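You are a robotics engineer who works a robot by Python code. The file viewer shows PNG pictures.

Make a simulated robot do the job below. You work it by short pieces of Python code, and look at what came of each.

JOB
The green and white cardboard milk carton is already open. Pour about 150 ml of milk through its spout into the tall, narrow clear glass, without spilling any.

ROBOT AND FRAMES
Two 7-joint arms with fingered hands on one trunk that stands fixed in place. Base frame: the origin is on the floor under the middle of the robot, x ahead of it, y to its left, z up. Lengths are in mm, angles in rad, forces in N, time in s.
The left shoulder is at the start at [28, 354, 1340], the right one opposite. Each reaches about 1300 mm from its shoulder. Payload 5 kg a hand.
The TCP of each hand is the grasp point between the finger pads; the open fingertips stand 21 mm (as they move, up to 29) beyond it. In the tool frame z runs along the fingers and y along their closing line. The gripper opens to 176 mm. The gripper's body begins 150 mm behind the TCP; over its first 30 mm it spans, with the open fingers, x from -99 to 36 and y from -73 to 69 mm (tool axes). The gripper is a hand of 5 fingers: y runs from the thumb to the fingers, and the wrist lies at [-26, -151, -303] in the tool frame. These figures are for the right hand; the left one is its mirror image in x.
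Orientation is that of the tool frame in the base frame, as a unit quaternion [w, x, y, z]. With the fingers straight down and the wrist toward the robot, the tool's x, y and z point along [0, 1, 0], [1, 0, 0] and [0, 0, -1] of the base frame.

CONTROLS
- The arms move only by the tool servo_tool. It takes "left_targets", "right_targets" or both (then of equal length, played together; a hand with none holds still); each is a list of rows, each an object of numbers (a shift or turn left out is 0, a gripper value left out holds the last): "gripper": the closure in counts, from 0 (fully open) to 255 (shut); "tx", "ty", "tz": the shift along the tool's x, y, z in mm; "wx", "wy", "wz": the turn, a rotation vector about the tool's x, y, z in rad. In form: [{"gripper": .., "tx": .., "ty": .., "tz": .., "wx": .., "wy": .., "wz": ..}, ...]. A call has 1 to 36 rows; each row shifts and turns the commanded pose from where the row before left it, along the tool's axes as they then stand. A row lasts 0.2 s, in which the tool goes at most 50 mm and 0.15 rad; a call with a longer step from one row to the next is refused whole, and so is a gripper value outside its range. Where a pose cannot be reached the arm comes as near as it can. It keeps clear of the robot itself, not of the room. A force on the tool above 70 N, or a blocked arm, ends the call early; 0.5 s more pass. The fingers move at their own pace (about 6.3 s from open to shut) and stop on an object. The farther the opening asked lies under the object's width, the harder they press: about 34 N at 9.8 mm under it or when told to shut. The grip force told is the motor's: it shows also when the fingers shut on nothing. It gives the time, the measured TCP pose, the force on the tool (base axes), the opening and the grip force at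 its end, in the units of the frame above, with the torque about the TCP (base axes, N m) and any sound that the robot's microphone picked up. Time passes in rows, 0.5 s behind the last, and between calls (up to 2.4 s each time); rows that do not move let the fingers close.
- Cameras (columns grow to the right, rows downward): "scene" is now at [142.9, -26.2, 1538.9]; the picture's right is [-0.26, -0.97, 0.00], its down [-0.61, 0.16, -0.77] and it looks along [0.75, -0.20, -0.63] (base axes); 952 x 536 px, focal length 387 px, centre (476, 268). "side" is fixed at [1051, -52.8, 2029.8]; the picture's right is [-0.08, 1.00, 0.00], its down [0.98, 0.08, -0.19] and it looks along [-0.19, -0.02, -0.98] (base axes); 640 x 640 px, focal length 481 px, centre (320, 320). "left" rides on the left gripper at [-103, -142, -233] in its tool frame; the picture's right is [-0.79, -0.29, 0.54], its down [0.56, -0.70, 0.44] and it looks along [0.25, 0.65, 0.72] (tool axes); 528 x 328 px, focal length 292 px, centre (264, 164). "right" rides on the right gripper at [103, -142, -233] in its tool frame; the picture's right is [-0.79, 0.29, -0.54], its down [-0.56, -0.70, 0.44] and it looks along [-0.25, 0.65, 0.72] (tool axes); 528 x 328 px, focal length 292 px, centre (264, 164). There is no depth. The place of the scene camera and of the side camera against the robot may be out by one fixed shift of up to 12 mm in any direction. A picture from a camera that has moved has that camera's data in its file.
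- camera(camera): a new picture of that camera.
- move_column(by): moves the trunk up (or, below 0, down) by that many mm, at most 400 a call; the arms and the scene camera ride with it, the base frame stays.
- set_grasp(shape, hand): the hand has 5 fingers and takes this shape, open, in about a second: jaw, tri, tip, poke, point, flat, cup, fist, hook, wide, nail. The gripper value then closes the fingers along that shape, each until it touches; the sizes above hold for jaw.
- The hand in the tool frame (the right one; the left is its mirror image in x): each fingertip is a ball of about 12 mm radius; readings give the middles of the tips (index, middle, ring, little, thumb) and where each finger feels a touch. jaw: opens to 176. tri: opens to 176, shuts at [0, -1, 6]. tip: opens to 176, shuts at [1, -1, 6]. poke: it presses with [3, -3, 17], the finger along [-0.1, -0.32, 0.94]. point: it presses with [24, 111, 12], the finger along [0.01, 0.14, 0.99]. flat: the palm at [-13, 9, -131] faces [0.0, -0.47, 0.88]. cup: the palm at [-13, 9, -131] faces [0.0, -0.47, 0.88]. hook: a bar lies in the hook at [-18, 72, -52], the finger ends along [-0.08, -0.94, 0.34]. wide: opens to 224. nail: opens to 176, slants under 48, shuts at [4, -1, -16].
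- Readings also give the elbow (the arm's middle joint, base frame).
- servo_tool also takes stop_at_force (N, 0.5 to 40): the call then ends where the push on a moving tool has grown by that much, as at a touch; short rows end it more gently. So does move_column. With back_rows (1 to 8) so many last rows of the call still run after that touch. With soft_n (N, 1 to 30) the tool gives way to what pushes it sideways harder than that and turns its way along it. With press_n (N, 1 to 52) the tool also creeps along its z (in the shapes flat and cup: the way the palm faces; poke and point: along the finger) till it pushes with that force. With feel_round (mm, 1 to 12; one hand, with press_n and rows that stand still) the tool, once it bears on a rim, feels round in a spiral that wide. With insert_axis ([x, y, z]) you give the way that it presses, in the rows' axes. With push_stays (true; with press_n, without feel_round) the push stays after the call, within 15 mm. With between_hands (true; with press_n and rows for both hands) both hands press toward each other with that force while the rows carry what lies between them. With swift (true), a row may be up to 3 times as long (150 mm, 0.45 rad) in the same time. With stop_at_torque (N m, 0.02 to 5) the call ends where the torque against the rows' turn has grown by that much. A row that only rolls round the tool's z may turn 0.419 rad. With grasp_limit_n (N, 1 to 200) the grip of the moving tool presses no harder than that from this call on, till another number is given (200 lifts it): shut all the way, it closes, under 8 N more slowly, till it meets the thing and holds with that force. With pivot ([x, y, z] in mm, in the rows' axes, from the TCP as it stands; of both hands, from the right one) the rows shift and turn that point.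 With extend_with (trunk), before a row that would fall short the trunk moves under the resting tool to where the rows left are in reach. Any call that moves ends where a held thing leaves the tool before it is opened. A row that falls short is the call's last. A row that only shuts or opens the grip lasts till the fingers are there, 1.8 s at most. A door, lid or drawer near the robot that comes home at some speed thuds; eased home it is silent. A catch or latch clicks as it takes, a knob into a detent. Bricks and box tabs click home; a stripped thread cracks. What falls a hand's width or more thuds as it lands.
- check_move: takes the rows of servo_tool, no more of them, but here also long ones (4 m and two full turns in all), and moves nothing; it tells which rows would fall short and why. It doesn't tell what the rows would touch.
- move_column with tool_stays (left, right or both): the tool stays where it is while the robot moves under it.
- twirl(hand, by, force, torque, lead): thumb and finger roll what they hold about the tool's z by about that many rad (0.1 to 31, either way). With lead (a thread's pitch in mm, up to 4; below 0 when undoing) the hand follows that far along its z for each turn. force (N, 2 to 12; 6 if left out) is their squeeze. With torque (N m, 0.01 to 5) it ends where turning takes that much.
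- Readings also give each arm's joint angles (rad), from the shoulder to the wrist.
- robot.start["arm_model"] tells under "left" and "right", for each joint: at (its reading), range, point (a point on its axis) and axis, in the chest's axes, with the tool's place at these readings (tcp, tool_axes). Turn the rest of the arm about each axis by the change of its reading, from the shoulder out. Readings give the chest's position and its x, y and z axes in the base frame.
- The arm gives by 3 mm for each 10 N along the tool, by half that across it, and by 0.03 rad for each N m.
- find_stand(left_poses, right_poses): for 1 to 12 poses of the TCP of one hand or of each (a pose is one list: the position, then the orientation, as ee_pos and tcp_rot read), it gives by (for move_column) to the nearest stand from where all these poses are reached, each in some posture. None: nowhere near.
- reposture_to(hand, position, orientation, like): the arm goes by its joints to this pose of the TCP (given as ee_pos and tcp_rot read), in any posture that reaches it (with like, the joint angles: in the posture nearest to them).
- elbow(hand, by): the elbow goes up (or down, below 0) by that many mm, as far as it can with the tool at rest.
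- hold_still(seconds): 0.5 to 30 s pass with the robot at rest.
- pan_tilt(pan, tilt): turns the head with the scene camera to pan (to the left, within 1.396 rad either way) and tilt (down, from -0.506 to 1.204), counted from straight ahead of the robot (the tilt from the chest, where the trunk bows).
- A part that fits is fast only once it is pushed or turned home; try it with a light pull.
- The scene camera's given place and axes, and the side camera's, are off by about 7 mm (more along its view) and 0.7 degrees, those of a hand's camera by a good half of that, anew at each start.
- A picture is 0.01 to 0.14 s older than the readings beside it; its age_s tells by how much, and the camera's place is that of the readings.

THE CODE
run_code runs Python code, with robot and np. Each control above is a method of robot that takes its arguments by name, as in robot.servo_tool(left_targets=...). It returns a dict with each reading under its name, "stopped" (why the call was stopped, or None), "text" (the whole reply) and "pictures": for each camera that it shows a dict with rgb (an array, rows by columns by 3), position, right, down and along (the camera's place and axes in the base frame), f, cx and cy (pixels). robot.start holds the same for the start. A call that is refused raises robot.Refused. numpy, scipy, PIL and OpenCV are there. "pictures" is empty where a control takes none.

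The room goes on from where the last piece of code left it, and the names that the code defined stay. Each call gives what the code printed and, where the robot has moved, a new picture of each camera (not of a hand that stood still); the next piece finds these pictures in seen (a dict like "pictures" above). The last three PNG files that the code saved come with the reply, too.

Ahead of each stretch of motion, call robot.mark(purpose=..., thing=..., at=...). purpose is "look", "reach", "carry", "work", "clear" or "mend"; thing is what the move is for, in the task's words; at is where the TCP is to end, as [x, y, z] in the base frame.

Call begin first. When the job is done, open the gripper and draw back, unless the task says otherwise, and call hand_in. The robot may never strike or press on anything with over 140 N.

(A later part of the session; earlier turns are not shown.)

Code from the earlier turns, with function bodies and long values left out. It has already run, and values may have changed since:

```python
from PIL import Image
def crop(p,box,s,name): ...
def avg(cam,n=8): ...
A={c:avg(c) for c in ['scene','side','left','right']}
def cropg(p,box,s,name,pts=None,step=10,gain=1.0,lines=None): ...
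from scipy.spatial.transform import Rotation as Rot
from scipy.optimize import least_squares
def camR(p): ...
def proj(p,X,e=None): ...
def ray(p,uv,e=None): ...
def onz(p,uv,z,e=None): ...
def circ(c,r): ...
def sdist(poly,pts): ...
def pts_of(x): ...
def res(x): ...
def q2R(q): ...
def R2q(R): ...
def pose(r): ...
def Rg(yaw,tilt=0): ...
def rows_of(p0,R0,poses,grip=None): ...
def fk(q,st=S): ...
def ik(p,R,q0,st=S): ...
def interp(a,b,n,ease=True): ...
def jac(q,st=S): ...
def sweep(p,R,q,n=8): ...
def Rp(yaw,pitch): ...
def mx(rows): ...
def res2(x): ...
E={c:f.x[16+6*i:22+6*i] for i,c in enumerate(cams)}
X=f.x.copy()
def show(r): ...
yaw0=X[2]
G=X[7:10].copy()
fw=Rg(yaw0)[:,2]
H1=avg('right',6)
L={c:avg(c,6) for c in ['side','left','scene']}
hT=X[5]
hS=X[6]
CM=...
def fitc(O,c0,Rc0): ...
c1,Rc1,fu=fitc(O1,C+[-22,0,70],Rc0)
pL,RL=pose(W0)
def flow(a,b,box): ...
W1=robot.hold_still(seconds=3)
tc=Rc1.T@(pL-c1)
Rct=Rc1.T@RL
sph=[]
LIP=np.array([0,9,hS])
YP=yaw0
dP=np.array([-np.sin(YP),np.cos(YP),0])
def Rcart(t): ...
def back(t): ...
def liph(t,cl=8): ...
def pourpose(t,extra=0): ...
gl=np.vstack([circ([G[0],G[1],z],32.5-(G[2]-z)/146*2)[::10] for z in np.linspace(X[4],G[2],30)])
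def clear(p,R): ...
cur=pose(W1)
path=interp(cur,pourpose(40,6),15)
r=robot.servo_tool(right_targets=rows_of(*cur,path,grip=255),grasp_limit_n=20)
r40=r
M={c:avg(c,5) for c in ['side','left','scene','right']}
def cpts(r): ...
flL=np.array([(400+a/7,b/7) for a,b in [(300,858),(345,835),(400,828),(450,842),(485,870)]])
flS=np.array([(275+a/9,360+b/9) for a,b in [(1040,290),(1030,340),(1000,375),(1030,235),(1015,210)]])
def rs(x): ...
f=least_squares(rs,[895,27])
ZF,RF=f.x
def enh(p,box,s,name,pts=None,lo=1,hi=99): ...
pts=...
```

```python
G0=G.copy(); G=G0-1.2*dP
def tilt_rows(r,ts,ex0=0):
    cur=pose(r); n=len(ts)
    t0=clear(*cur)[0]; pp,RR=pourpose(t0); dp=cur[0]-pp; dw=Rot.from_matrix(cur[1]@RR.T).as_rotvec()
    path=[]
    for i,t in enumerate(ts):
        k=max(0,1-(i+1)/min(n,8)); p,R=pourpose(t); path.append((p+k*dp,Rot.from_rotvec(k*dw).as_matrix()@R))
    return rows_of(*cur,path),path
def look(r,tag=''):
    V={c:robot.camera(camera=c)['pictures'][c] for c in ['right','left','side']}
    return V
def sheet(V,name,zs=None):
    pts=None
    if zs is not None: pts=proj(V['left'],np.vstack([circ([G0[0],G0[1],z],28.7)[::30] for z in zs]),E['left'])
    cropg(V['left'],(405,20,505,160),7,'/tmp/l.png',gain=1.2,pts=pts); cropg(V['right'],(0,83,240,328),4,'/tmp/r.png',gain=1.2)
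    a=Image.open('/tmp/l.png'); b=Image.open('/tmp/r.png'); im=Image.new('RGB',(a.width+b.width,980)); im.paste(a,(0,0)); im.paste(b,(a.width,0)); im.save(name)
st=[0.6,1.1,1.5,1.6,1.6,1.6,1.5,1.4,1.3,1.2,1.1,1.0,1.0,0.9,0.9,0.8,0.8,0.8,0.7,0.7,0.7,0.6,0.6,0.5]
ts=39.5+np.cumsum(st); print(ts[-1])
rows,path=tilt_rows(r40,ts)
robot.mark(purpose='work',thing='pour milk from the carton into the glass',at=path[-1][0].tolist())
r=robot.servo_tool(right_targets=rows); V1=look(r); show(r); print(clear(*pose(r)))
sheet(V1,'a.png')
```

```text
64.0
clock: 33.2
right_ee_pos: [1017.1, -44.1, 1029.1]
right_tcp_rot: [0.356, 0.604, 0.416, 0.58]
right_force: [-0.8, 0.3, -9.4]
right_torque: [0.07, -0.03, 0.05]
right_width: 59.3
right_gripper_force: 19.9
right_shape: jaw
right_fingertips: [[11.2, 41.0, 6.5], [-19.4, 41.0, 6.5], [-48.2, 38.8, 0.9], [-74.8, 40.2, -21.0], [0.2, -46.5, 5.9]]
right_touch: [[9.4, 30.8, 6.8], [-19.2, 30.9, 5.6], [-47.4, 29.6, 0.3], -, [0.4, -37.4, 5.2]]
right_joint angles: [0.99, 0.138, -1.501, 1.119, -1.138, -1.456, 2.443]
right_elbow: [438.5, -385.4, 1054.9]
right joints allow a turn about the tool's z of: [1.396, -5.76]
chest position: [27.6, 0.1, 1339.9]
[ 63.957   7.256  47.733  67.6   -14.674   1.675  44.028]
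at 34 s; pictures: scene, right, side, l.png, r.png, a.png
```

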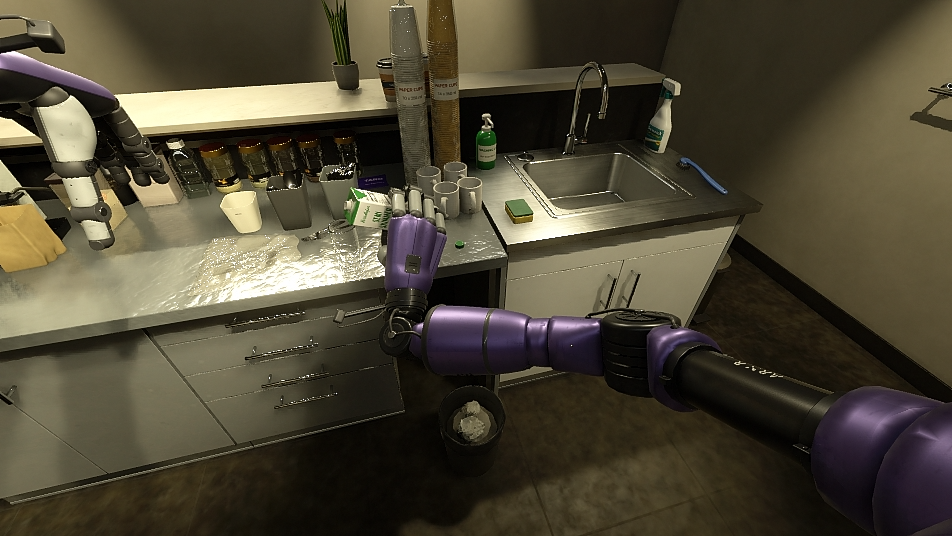

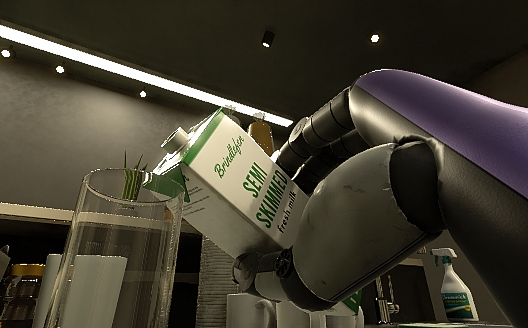

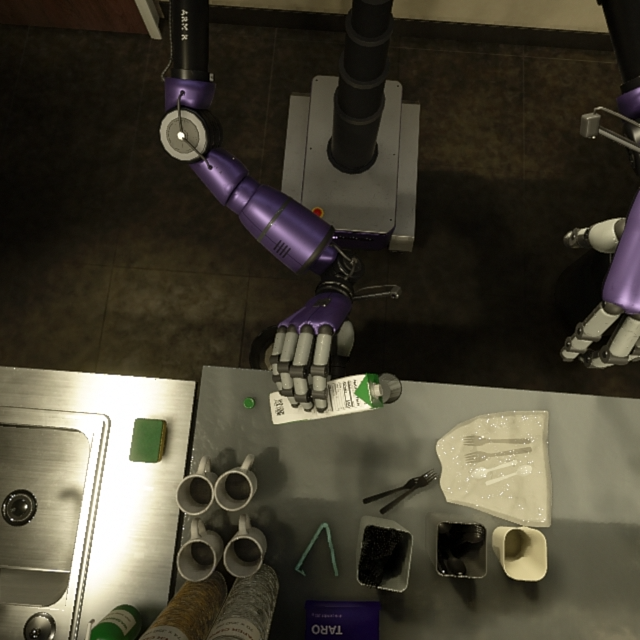

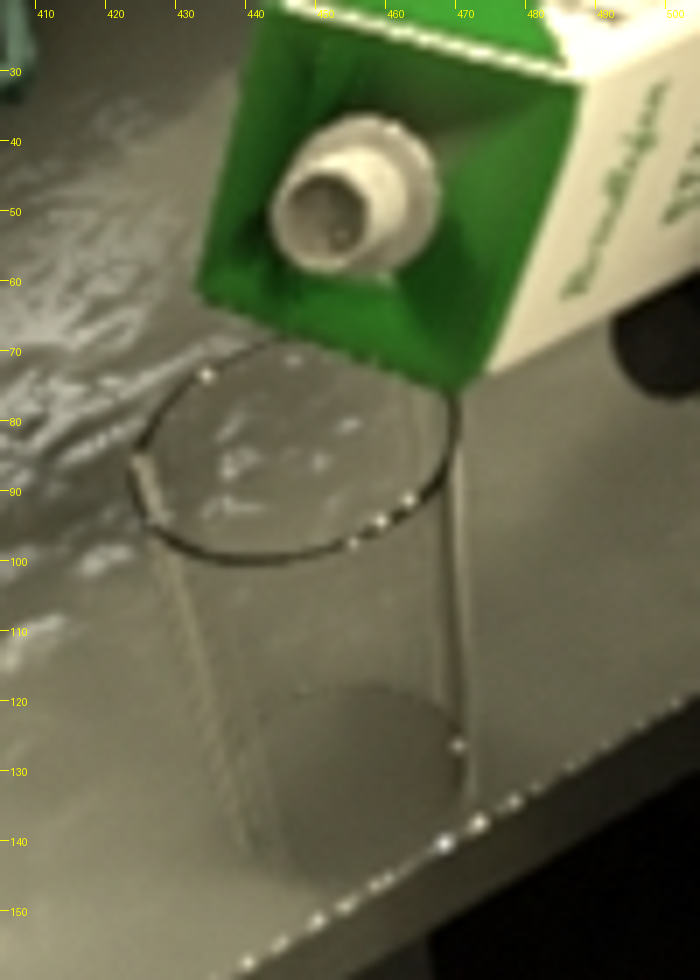

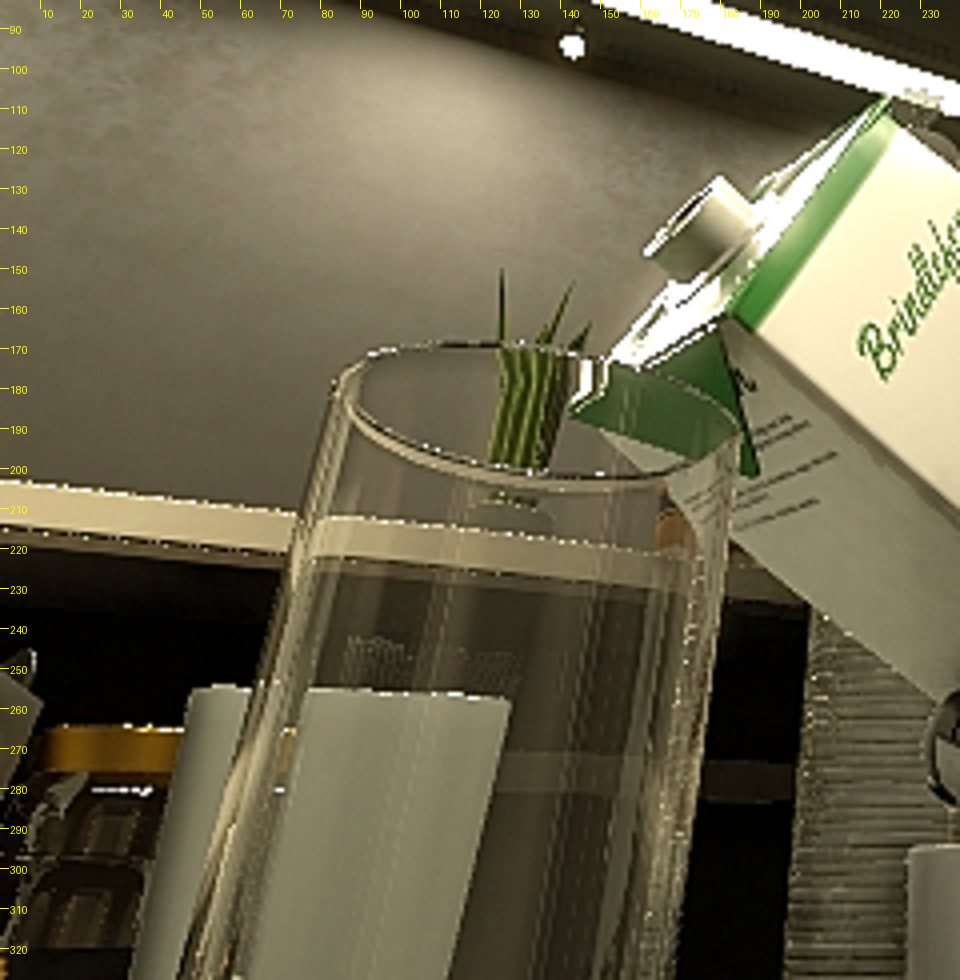

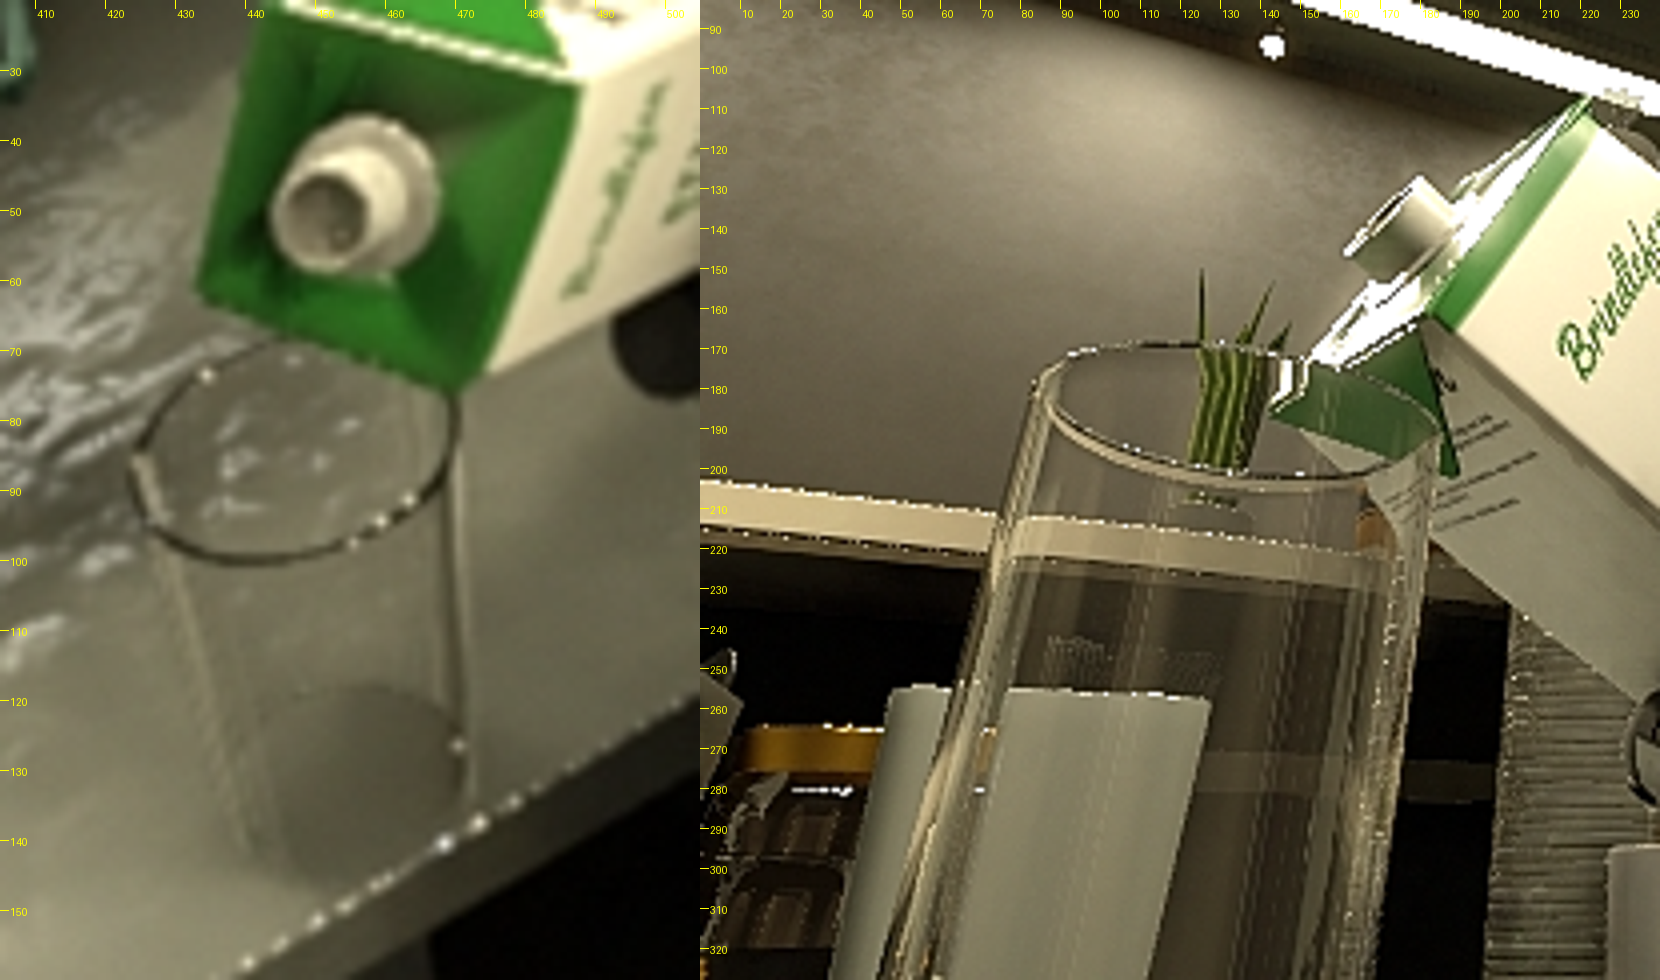

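```python
def sheet(V,name,zs=None):
    pts=None
    if zs is not None: pts=proj(V['left'],np.vstack([circ([G0[0],G0[1],z],28.7)[::30] for z in zs]),E['left'])
    cropg(V['left'],(405,20,505,160),7,'/tmp/l.bmp',gain=1.2,pts=pts); cropg(V['right'],(0,83,240,328),4,'/tmp/r.bmp',gain=1.2)
    a=Image.open('/tmp/l.bmp'); b=Image.open('/tmp/r.bmp'); im=Image.new('RGB',(a.width+b.width,980)); im.paste(a,(0,0)); im.paste(b,(a.width,0)); im.save(name)
tc=tc+[0,-1.8,0]
ts=np.linspace(64,72,17)[1:]
rows,path=tilt_rows(r,ts)
robot.mark(purpose='work',thing='pour milk from the carton into the glass',at=path[-1][0].tolist())
r=robot.servo_tool(right_targets=rows); V2=look(r); show(r); print(clear(*pose(r)))
sheet(V2,'a.png')
```

```text
clock: 37.5
right_ee_pos: [1016.3, -50.6, 1043.1]
right_tcp_rot: [0.402, 0.568, 0.451, 0.559]
right_force: [0.9, 0.1, -8.0]
right_torque: [0.07, -0.04, -0.02]
right_width: 59.3
right_gripper_force: 19.9
right_shape: jaw
right_fingertips: [[11.2, 41.0, 6.5], [-19.4, 41.0, 6.5], [-48.2, 38.8, 0.9], [-74.8, 40.2, -21.0], [0.2, -46.5, 5.9]]
right_touch: [[10.7, 31.4, 7.0], [-18.9, 30.0, 6.2], [-47.2, 28.5, -0.7], -, [0.7, -37.2, 5.8]]
right_joint angles: [1.023, 0.185, -1.552, 1.159, -1.168, -1.436, 2.36]
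right_elbow: [444.4, -410.0, 1070.2]
right joints allow a turn about the tool's z of: [1.571, -5.76]
chest position: [27.4, 0.4, 1340.3]
[ 72.114   8.034  62.342  92.748 -15.261  -0.968  39.893]
at 38 s; pictures: scene, right, side, a.png
```

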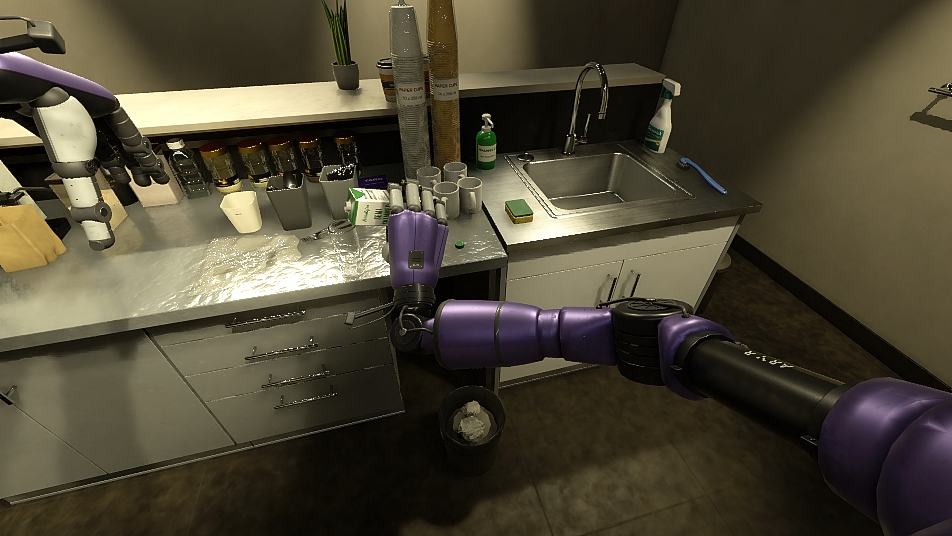

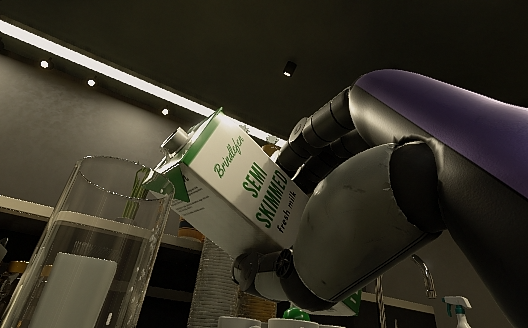

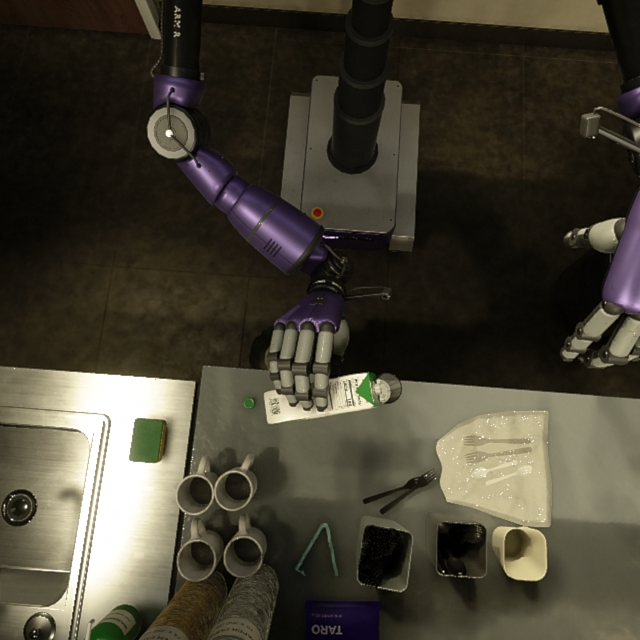

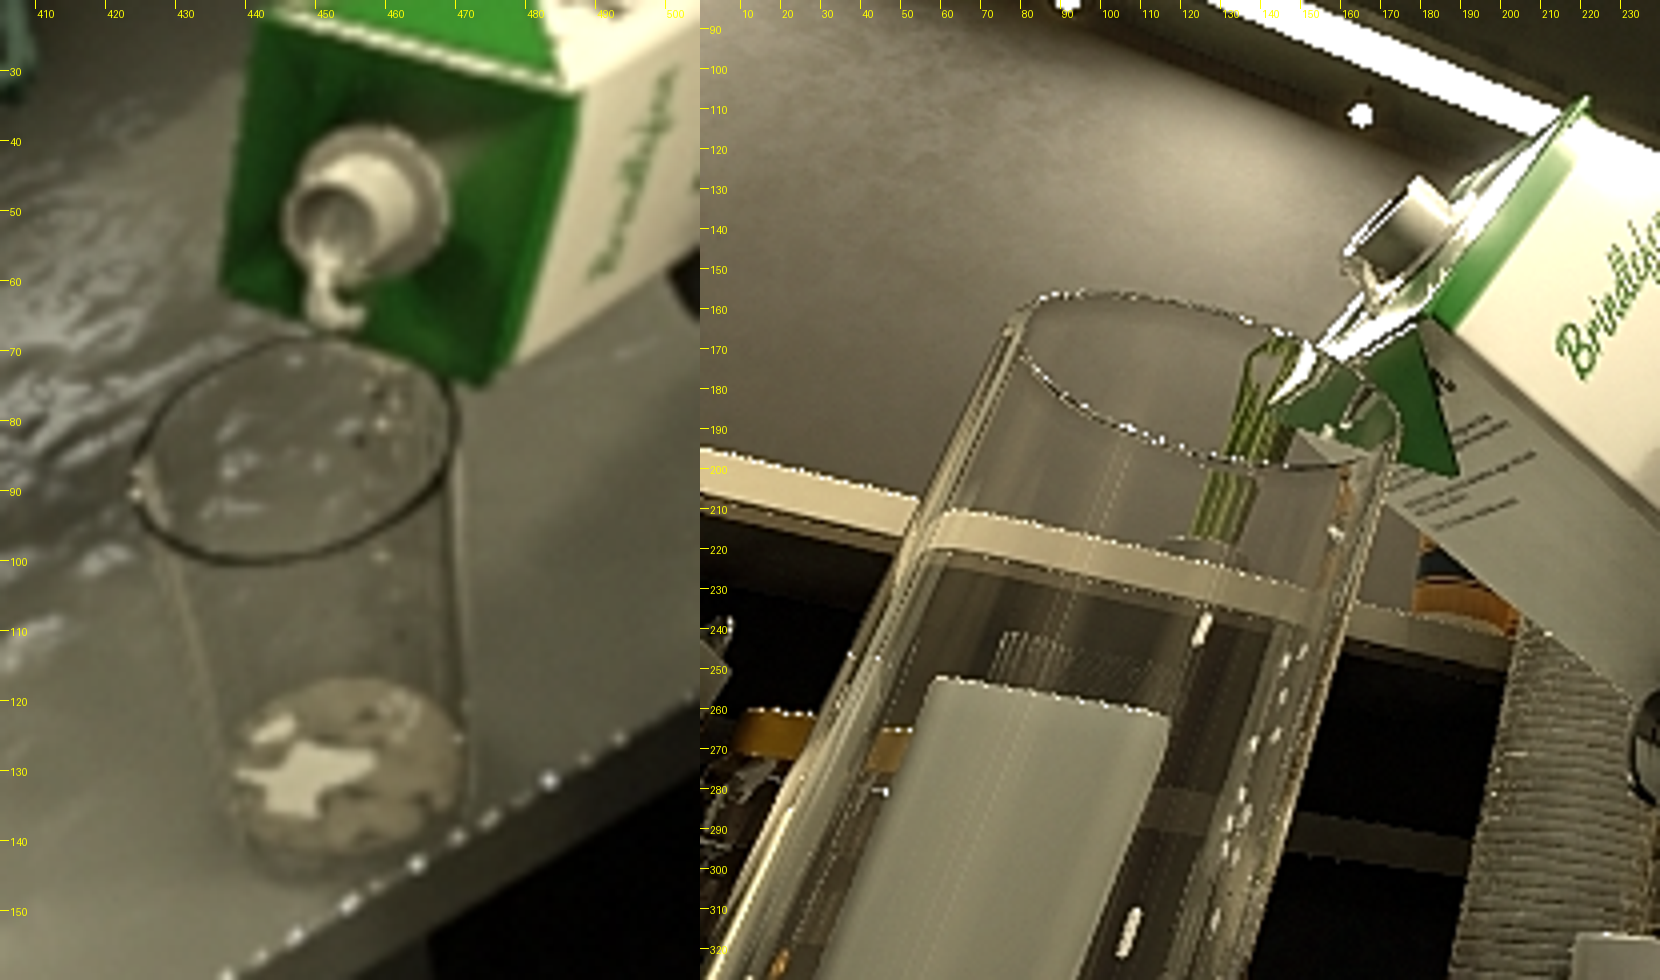

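```python
def back(t): return np.interp(t,[38,45,52,60,66,80],[25,19,13,8,5,5])
cur=pose(r)
path=interp(cur,pourpose(74),3,False)+[pourpose(t) for t in (74.8,75.5,76)]
robot.mark(purpose='work',thing='pour milk from the carton into the glass',at=path[-1][0].tolist())
r=robot.servo_tool(right_targets=rows_of(*cur,path)); V3=look(r); show(r); print(clear(*pose(r)))
sheet(V3,'a.png')
```

```text
clock: 39.6
right_ee_pos: [1015.3, -43.1, 1053.4]
right_tcp_rot: [0.427, 0.552, 0.462, 0.548]
right_force: [0.5, 0.3, -8.8]
right_torque: [0.09, 0.0, 0.04]
right_width: 59.3
right_gripper_force: 19.8
right_shape: jaw
right_fingertips: [[11.2, 41.0, 6.5], [-19.4, 41.0, 6.5], [-48.2, 38.8, 0.9], [-74.8, 40.2, -21.0], [0.2, -46.5, 5.9]]
right_touch: [[10.1, 30.8, 6.9], [-19.1, 30.3, 6.2], [-48.9, 29.6, -0.2], -, [0.3, -36.9, 5.6]]
right_joint angles: [1.037, 0.183, -1.566, 1.159, -1.189, -1.431, 2.311]
right_elbow: [446.5, -408.0, 1075.0]
right joints allow a turn about the tool's z of: [1.571, -5.585]
chest position: [27.3, 0.2, 1340.3]
[ 75.907   9.945  58.25  109.579  -6.323   1.014  42.3  ]
at 40 s; pictures: scene, right, side, a.png
```

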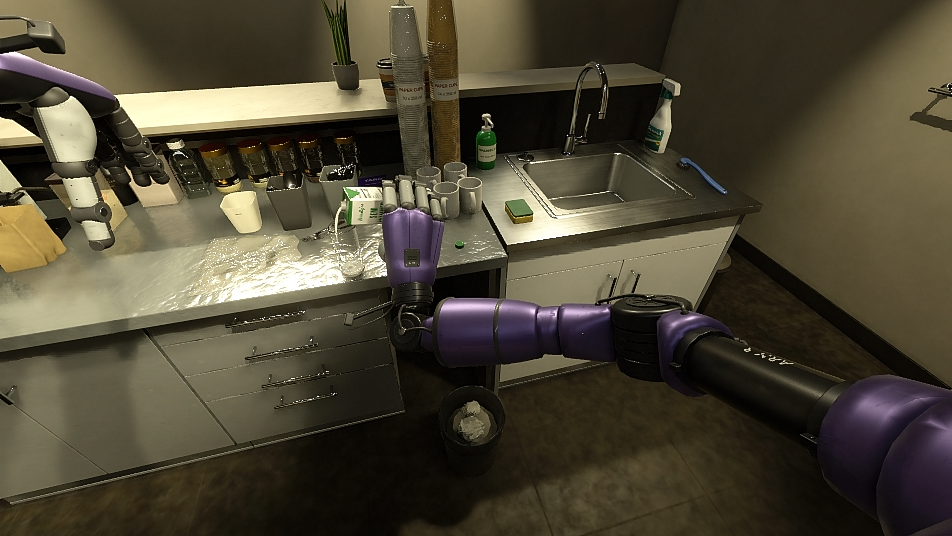

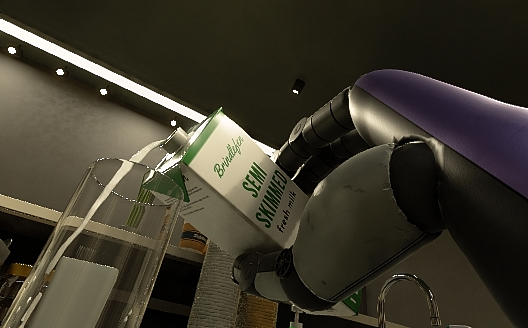

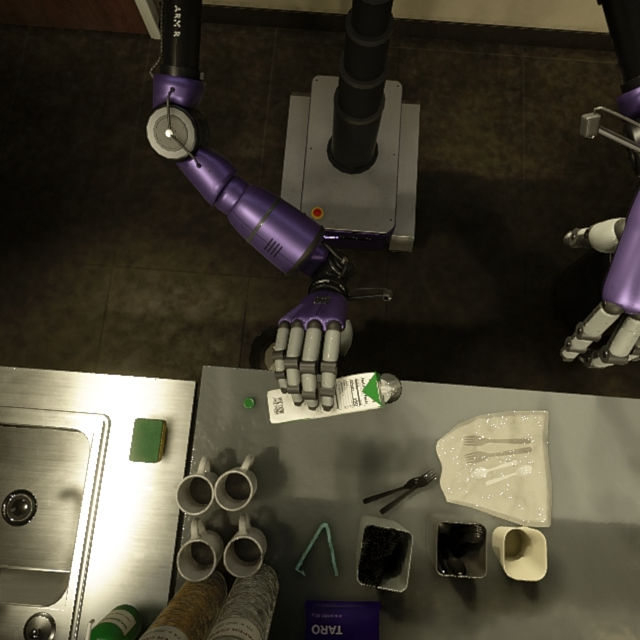

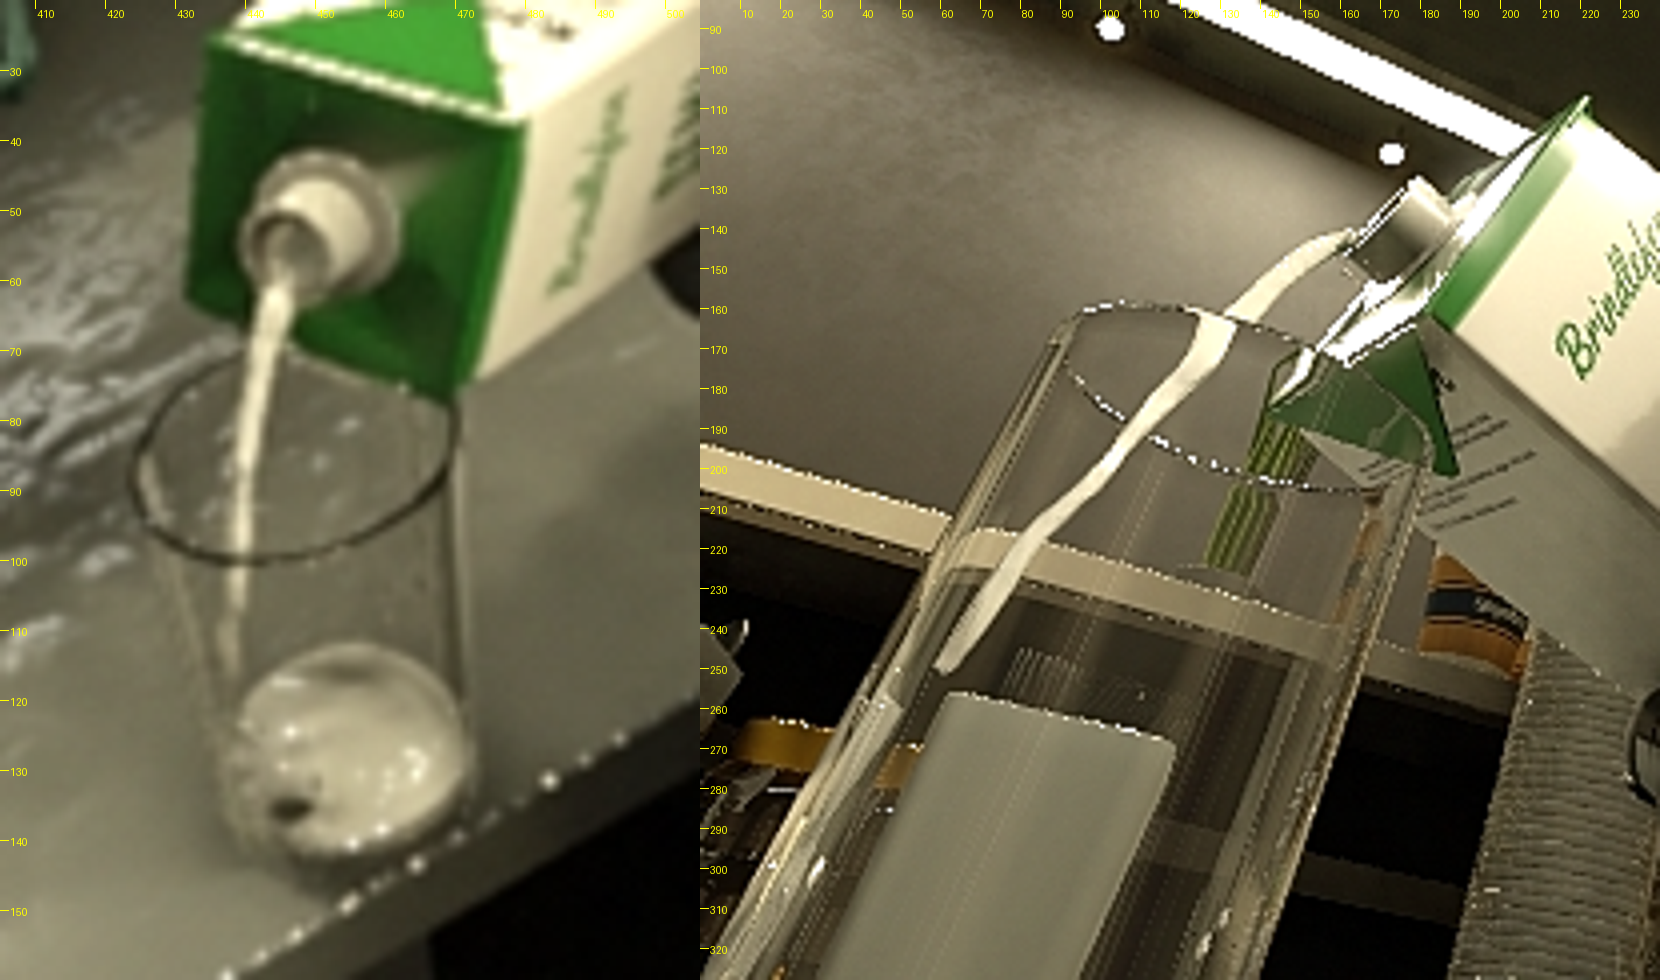

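```python
rows,path=tilt_rows(r,np.linspace(76,78.2,12)[1:])
robot.mark(purpose='work',thing='pour milk from the carton into the glass',at=path[-1][0].tolist())
r=robot.servo_tool(right_targets=rows); V4=look(r); show(r); print(clear(*pose(r)))
sheet(V4,'a.png')
def rin(z): return 28.2+(z-886.6)/141.6*1.4
def vol(z): return np.pi*rin((z+886.6)/2)**2*(z-886.6)/1000
for z in [886.6,900,910,920,930,940,946,950,960,G[2]]:
    c=proj(V4['left'],circ([G0[0],G0[1],z],rin(z)),E['left']); print(z,round(vol(z)),c[:,1].min().round(1),c[:,1].max().round(1))
```

```text
clock: 42.5
right_ee_pos: [1015.9, -42.7, 1053.2]
right_tcp_rot: [0.437, 0.537, 0.473, 0.544]
right_force: [0.1, -0.2, -8.8]
right_torque: [0.06, -0.01, 0.0]
right_width: 59.3
right_gripper_force: 19.5
right_shape: jaw
right_fingertips: [[11.2, 41.0, 6.5], [-19.4, 41.0, 6.5], [-48.2, 38.8, 0.9], [-74.8, 40.2, -21.0], [0.8, -47.5, 6.2]]
right_touch: [[10.3, 31.0, 7.3], [-19.4, 29.9, 6.3], [-47.7, 29.3, 0.7], -, [0.0, -36.8, 4.6]]
right_joint angles: [1.044, 0.194, -1.58, 1.161, -1.208, -1.419, 2.302]
right_elbow: [448.4, -414.2, 1077.2]
right joints allow a turn about the tool's z of: [1.571, -5.585]
chest position: [27.4, 0.2, 1340.3]
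[ 78.273   6.12   60.73  113.477  -5.514   0.271  37.135]
886.6 0 118.1 143.2
900 34 114.2 139.7
910 59 111.2 137.1
920 84 108.2 134.3
930 110 105.0 131.5
940 136 101.8 128.7
946 152 99.8 126.9
950 162 98.4 125.7
960 188 95.0 122.7
1028.1942762476444 372 68.9 99.4
at 43 s; pictures: scene, side, a.png
```

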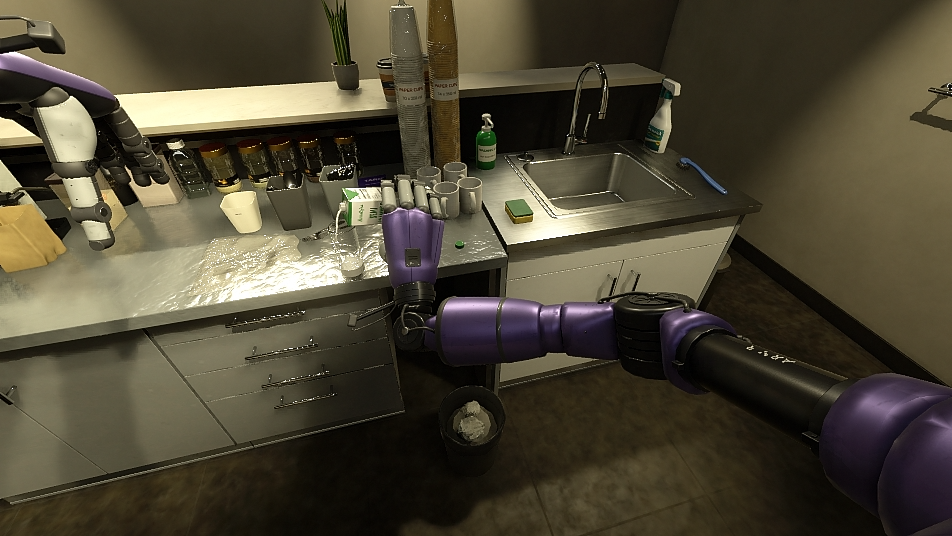

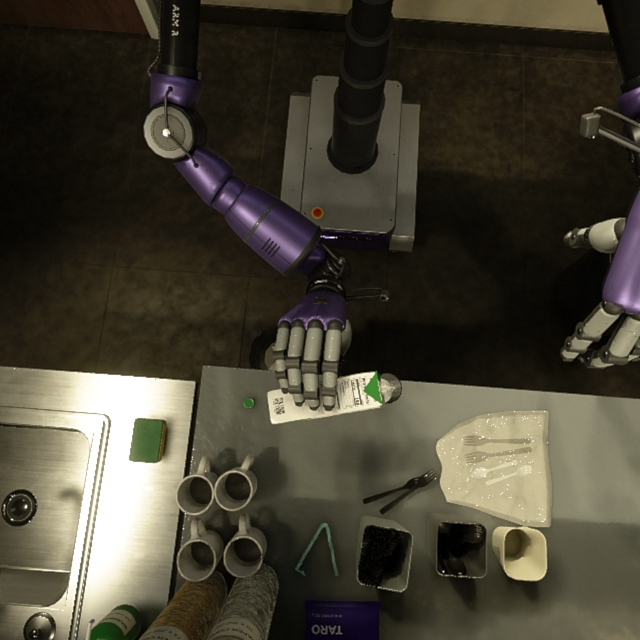

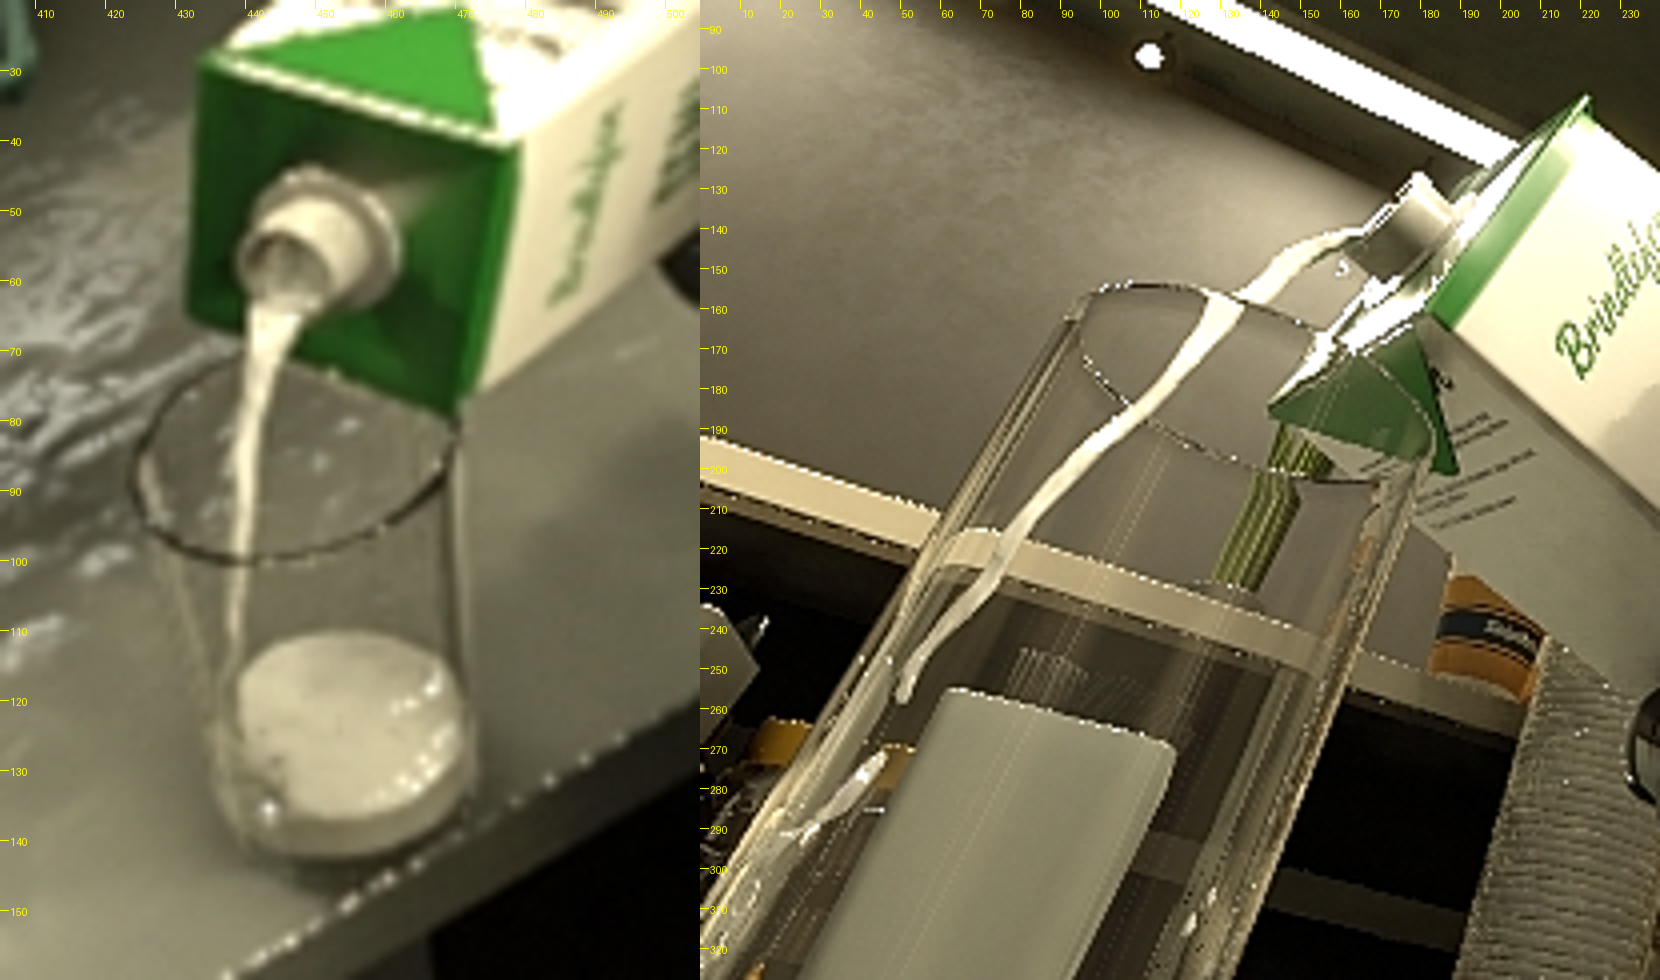

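```python
cur=pose(r); path=interp(cur,pourpose(80.2,0.5),20,False)
robot.mark(purpose='work',thing='pour milk from the carton into the glass',at=path[-1][0].tolist())
r=robot.servo_tool(right_targets=rows_of(*cur,path)); V5=look(r); show(r); print(clear(*pose(r)))
sheet(V5,'a.png')
```

```text
clock: 47.6
right_ee_pos: [1014.3, -42.6, 1060.4]
right_tcp_rot: [0.452, 0.526, 0.481, 0.537]
right_force: [-0.3, 0.8, -8.1]
right_torque: [0.11, 0.01, -0.03]
right_width: 59.3
right_gripper_force: 20.1
right_shape: jaw
right_fingertips: [[11.2, 41.0, 6.5], [-19.4, 41.0, 6.5], [-48.2, 38.8, 0.9], [-74.8, 40.2, -21.0], [0.8, -47.5, 6.2]]
right_touch: [[10.2, 31.3, 6.8], [-19.2, 30.0, 5.9], [-47.8, 29.1, -0.6], -, [-0.3, -37.3, 4.8]]
right_joint angles: [1.059, 0.206, -1.6, 1.171, -1.21, -1.415, 2.276]
right_elbow: [452.5, -418.2, 1082.0]
right joints allow a turn about the tool's z of: [1.571, -5.585]
chest position: [27.1, 0.5, 1341.5]
[ 80.718   9.373  62.967 125.033  -4.605  -0.853  39.188]
at 48 s; pictures: scene, right, side, a.png
```

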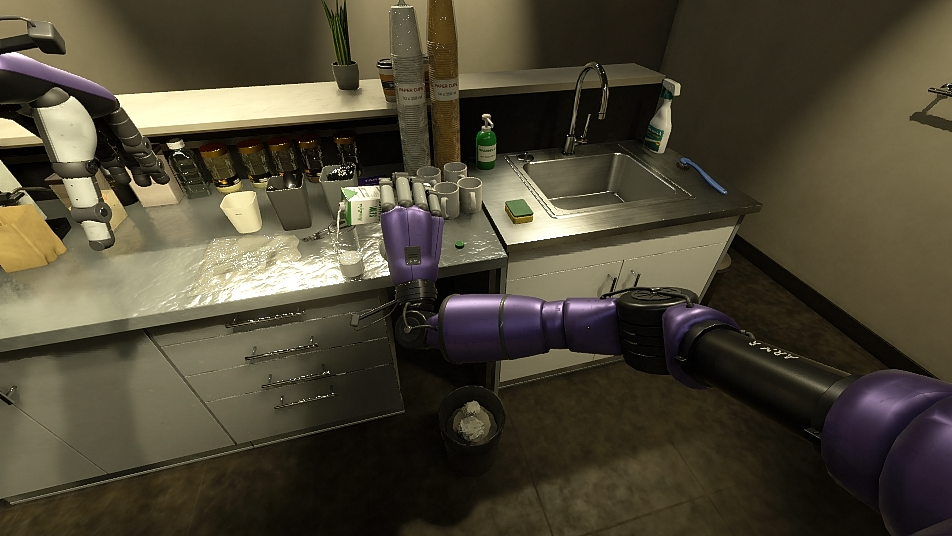

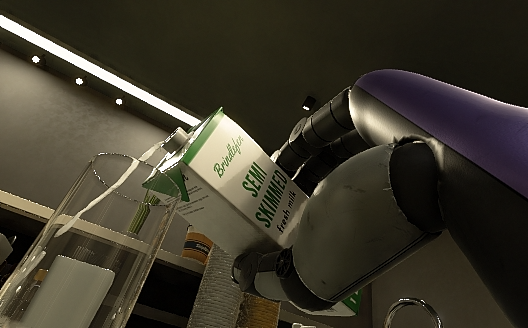

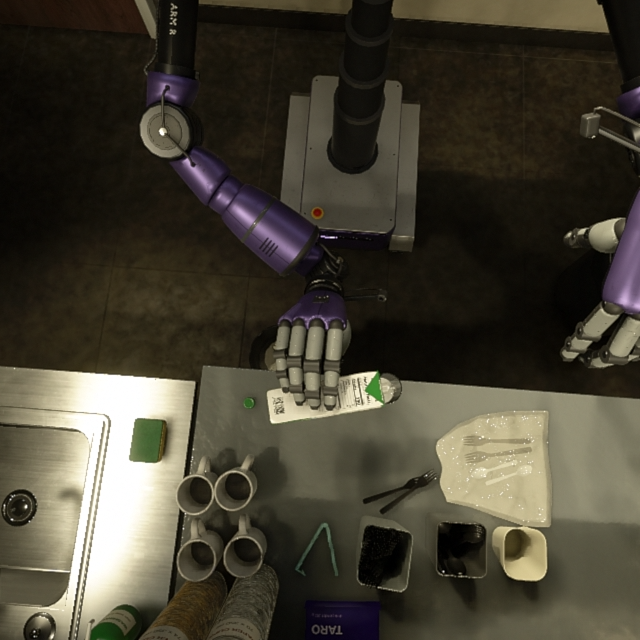

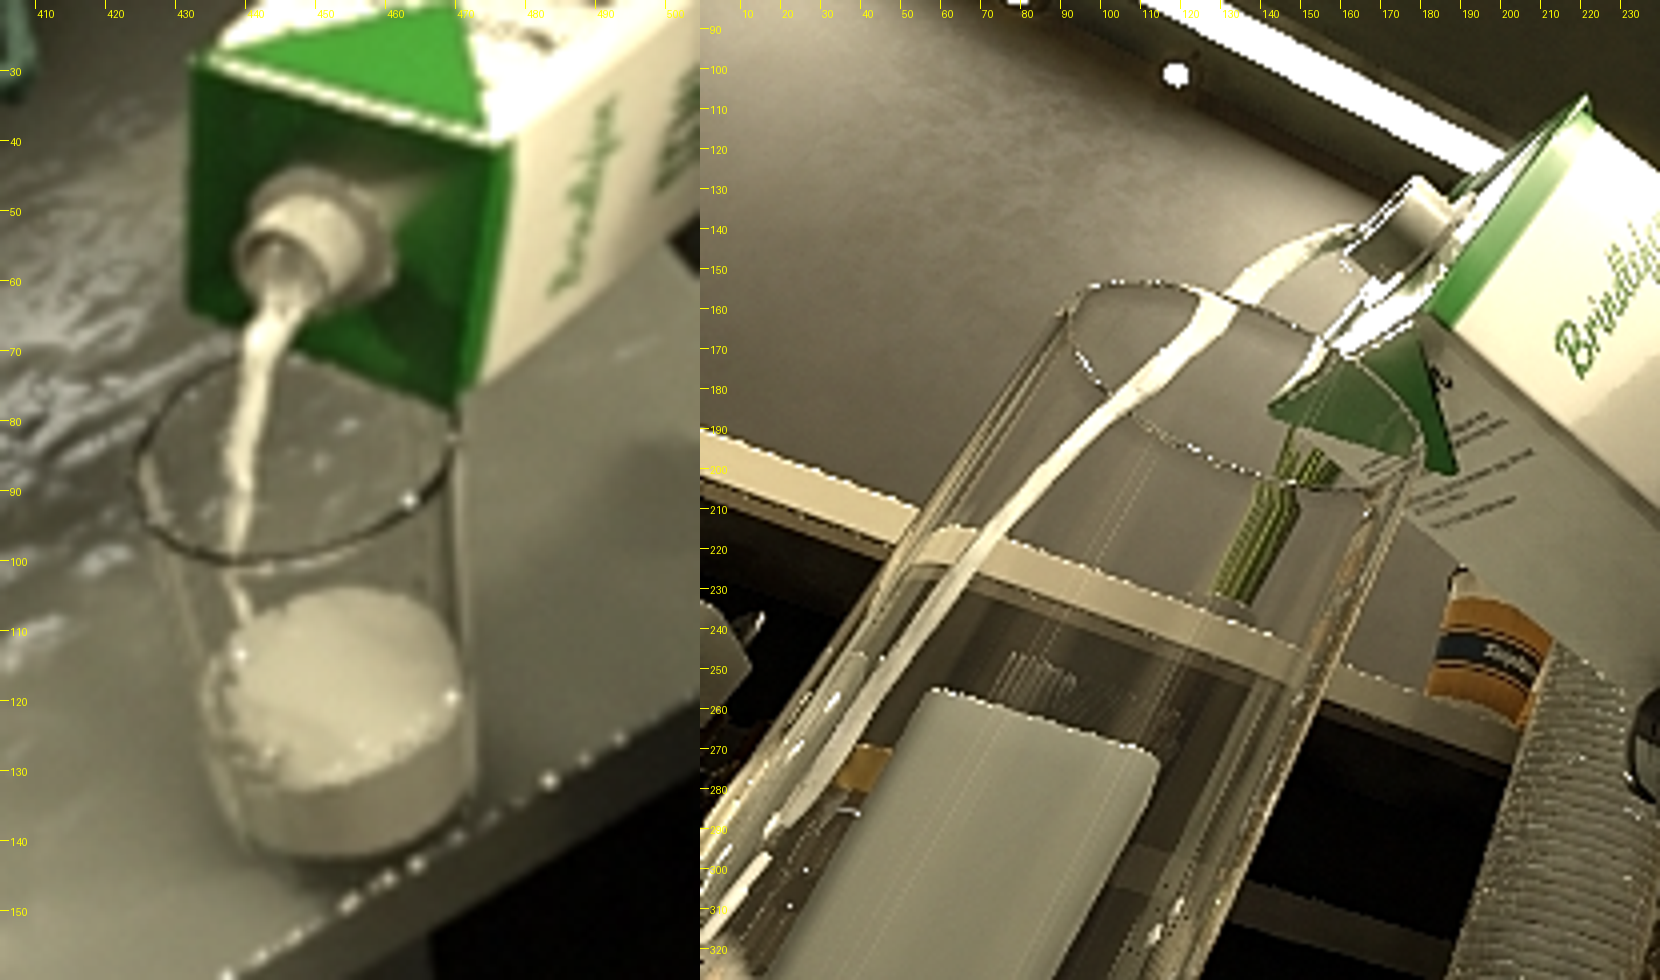

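```python
path=[pourpose(t) for t in np.linspace(80.7,81.5,9)]
robot.mark(purpose='work',thing='pour milk from the carton into the glass',at=path[-1][0].tolist())
r=robot.servo_tool(right_targets=rows_of(*path[0],path[1:])); V6=look(r); show(r); print(clear(*pose(r)))
sheet(V6,'a.png')
cropg(V6['left'],(425,92,480,150),16,'b.png',gain=1.2,step=5)
```

```text
clock: 49.9
right_ee_pos: [1014.5, -43.7, 1062.0]
right_tcp_rot: [0.453, 0.523, 0.485, 0.534]
right_force: [0.5, -0.4, -8.3]
right_torque: [0.1, -0.01, 0.03]
right_width: 59.3
right_gripper_force: 20.1
right_shape: jaw
right_fingertips: [[11.2, 41.0, 6.5], [-19.4, 41.0, 6.5], [-48.2, 38.8, 0.9], [-74.8, 40.2, -21.0], [0.8, -47.5, 6.2]]
right_touch: [[9.6, 31.8, 7.1], [-19.9, 29.9, 6.0], [-48.2, 28.8, 0.5], -, [0.0, -36.9, 4.7]]
right_joint angles: [1.063, 0.213, -1.602, 1.183, -1.21, -1.41, 2.262]
right_elbow: [454.1, -423.5, 1086.8]
right joints allow a turn about the tool's z of: [1.571, -5.585]
chest position: [27.2, 0.3, 1341.5]
[ 81.289  10.258  64.864 127.713  -5.668  -1.295  39.601]
at 50 s; pictures: scene, side, a.png, b.png
```

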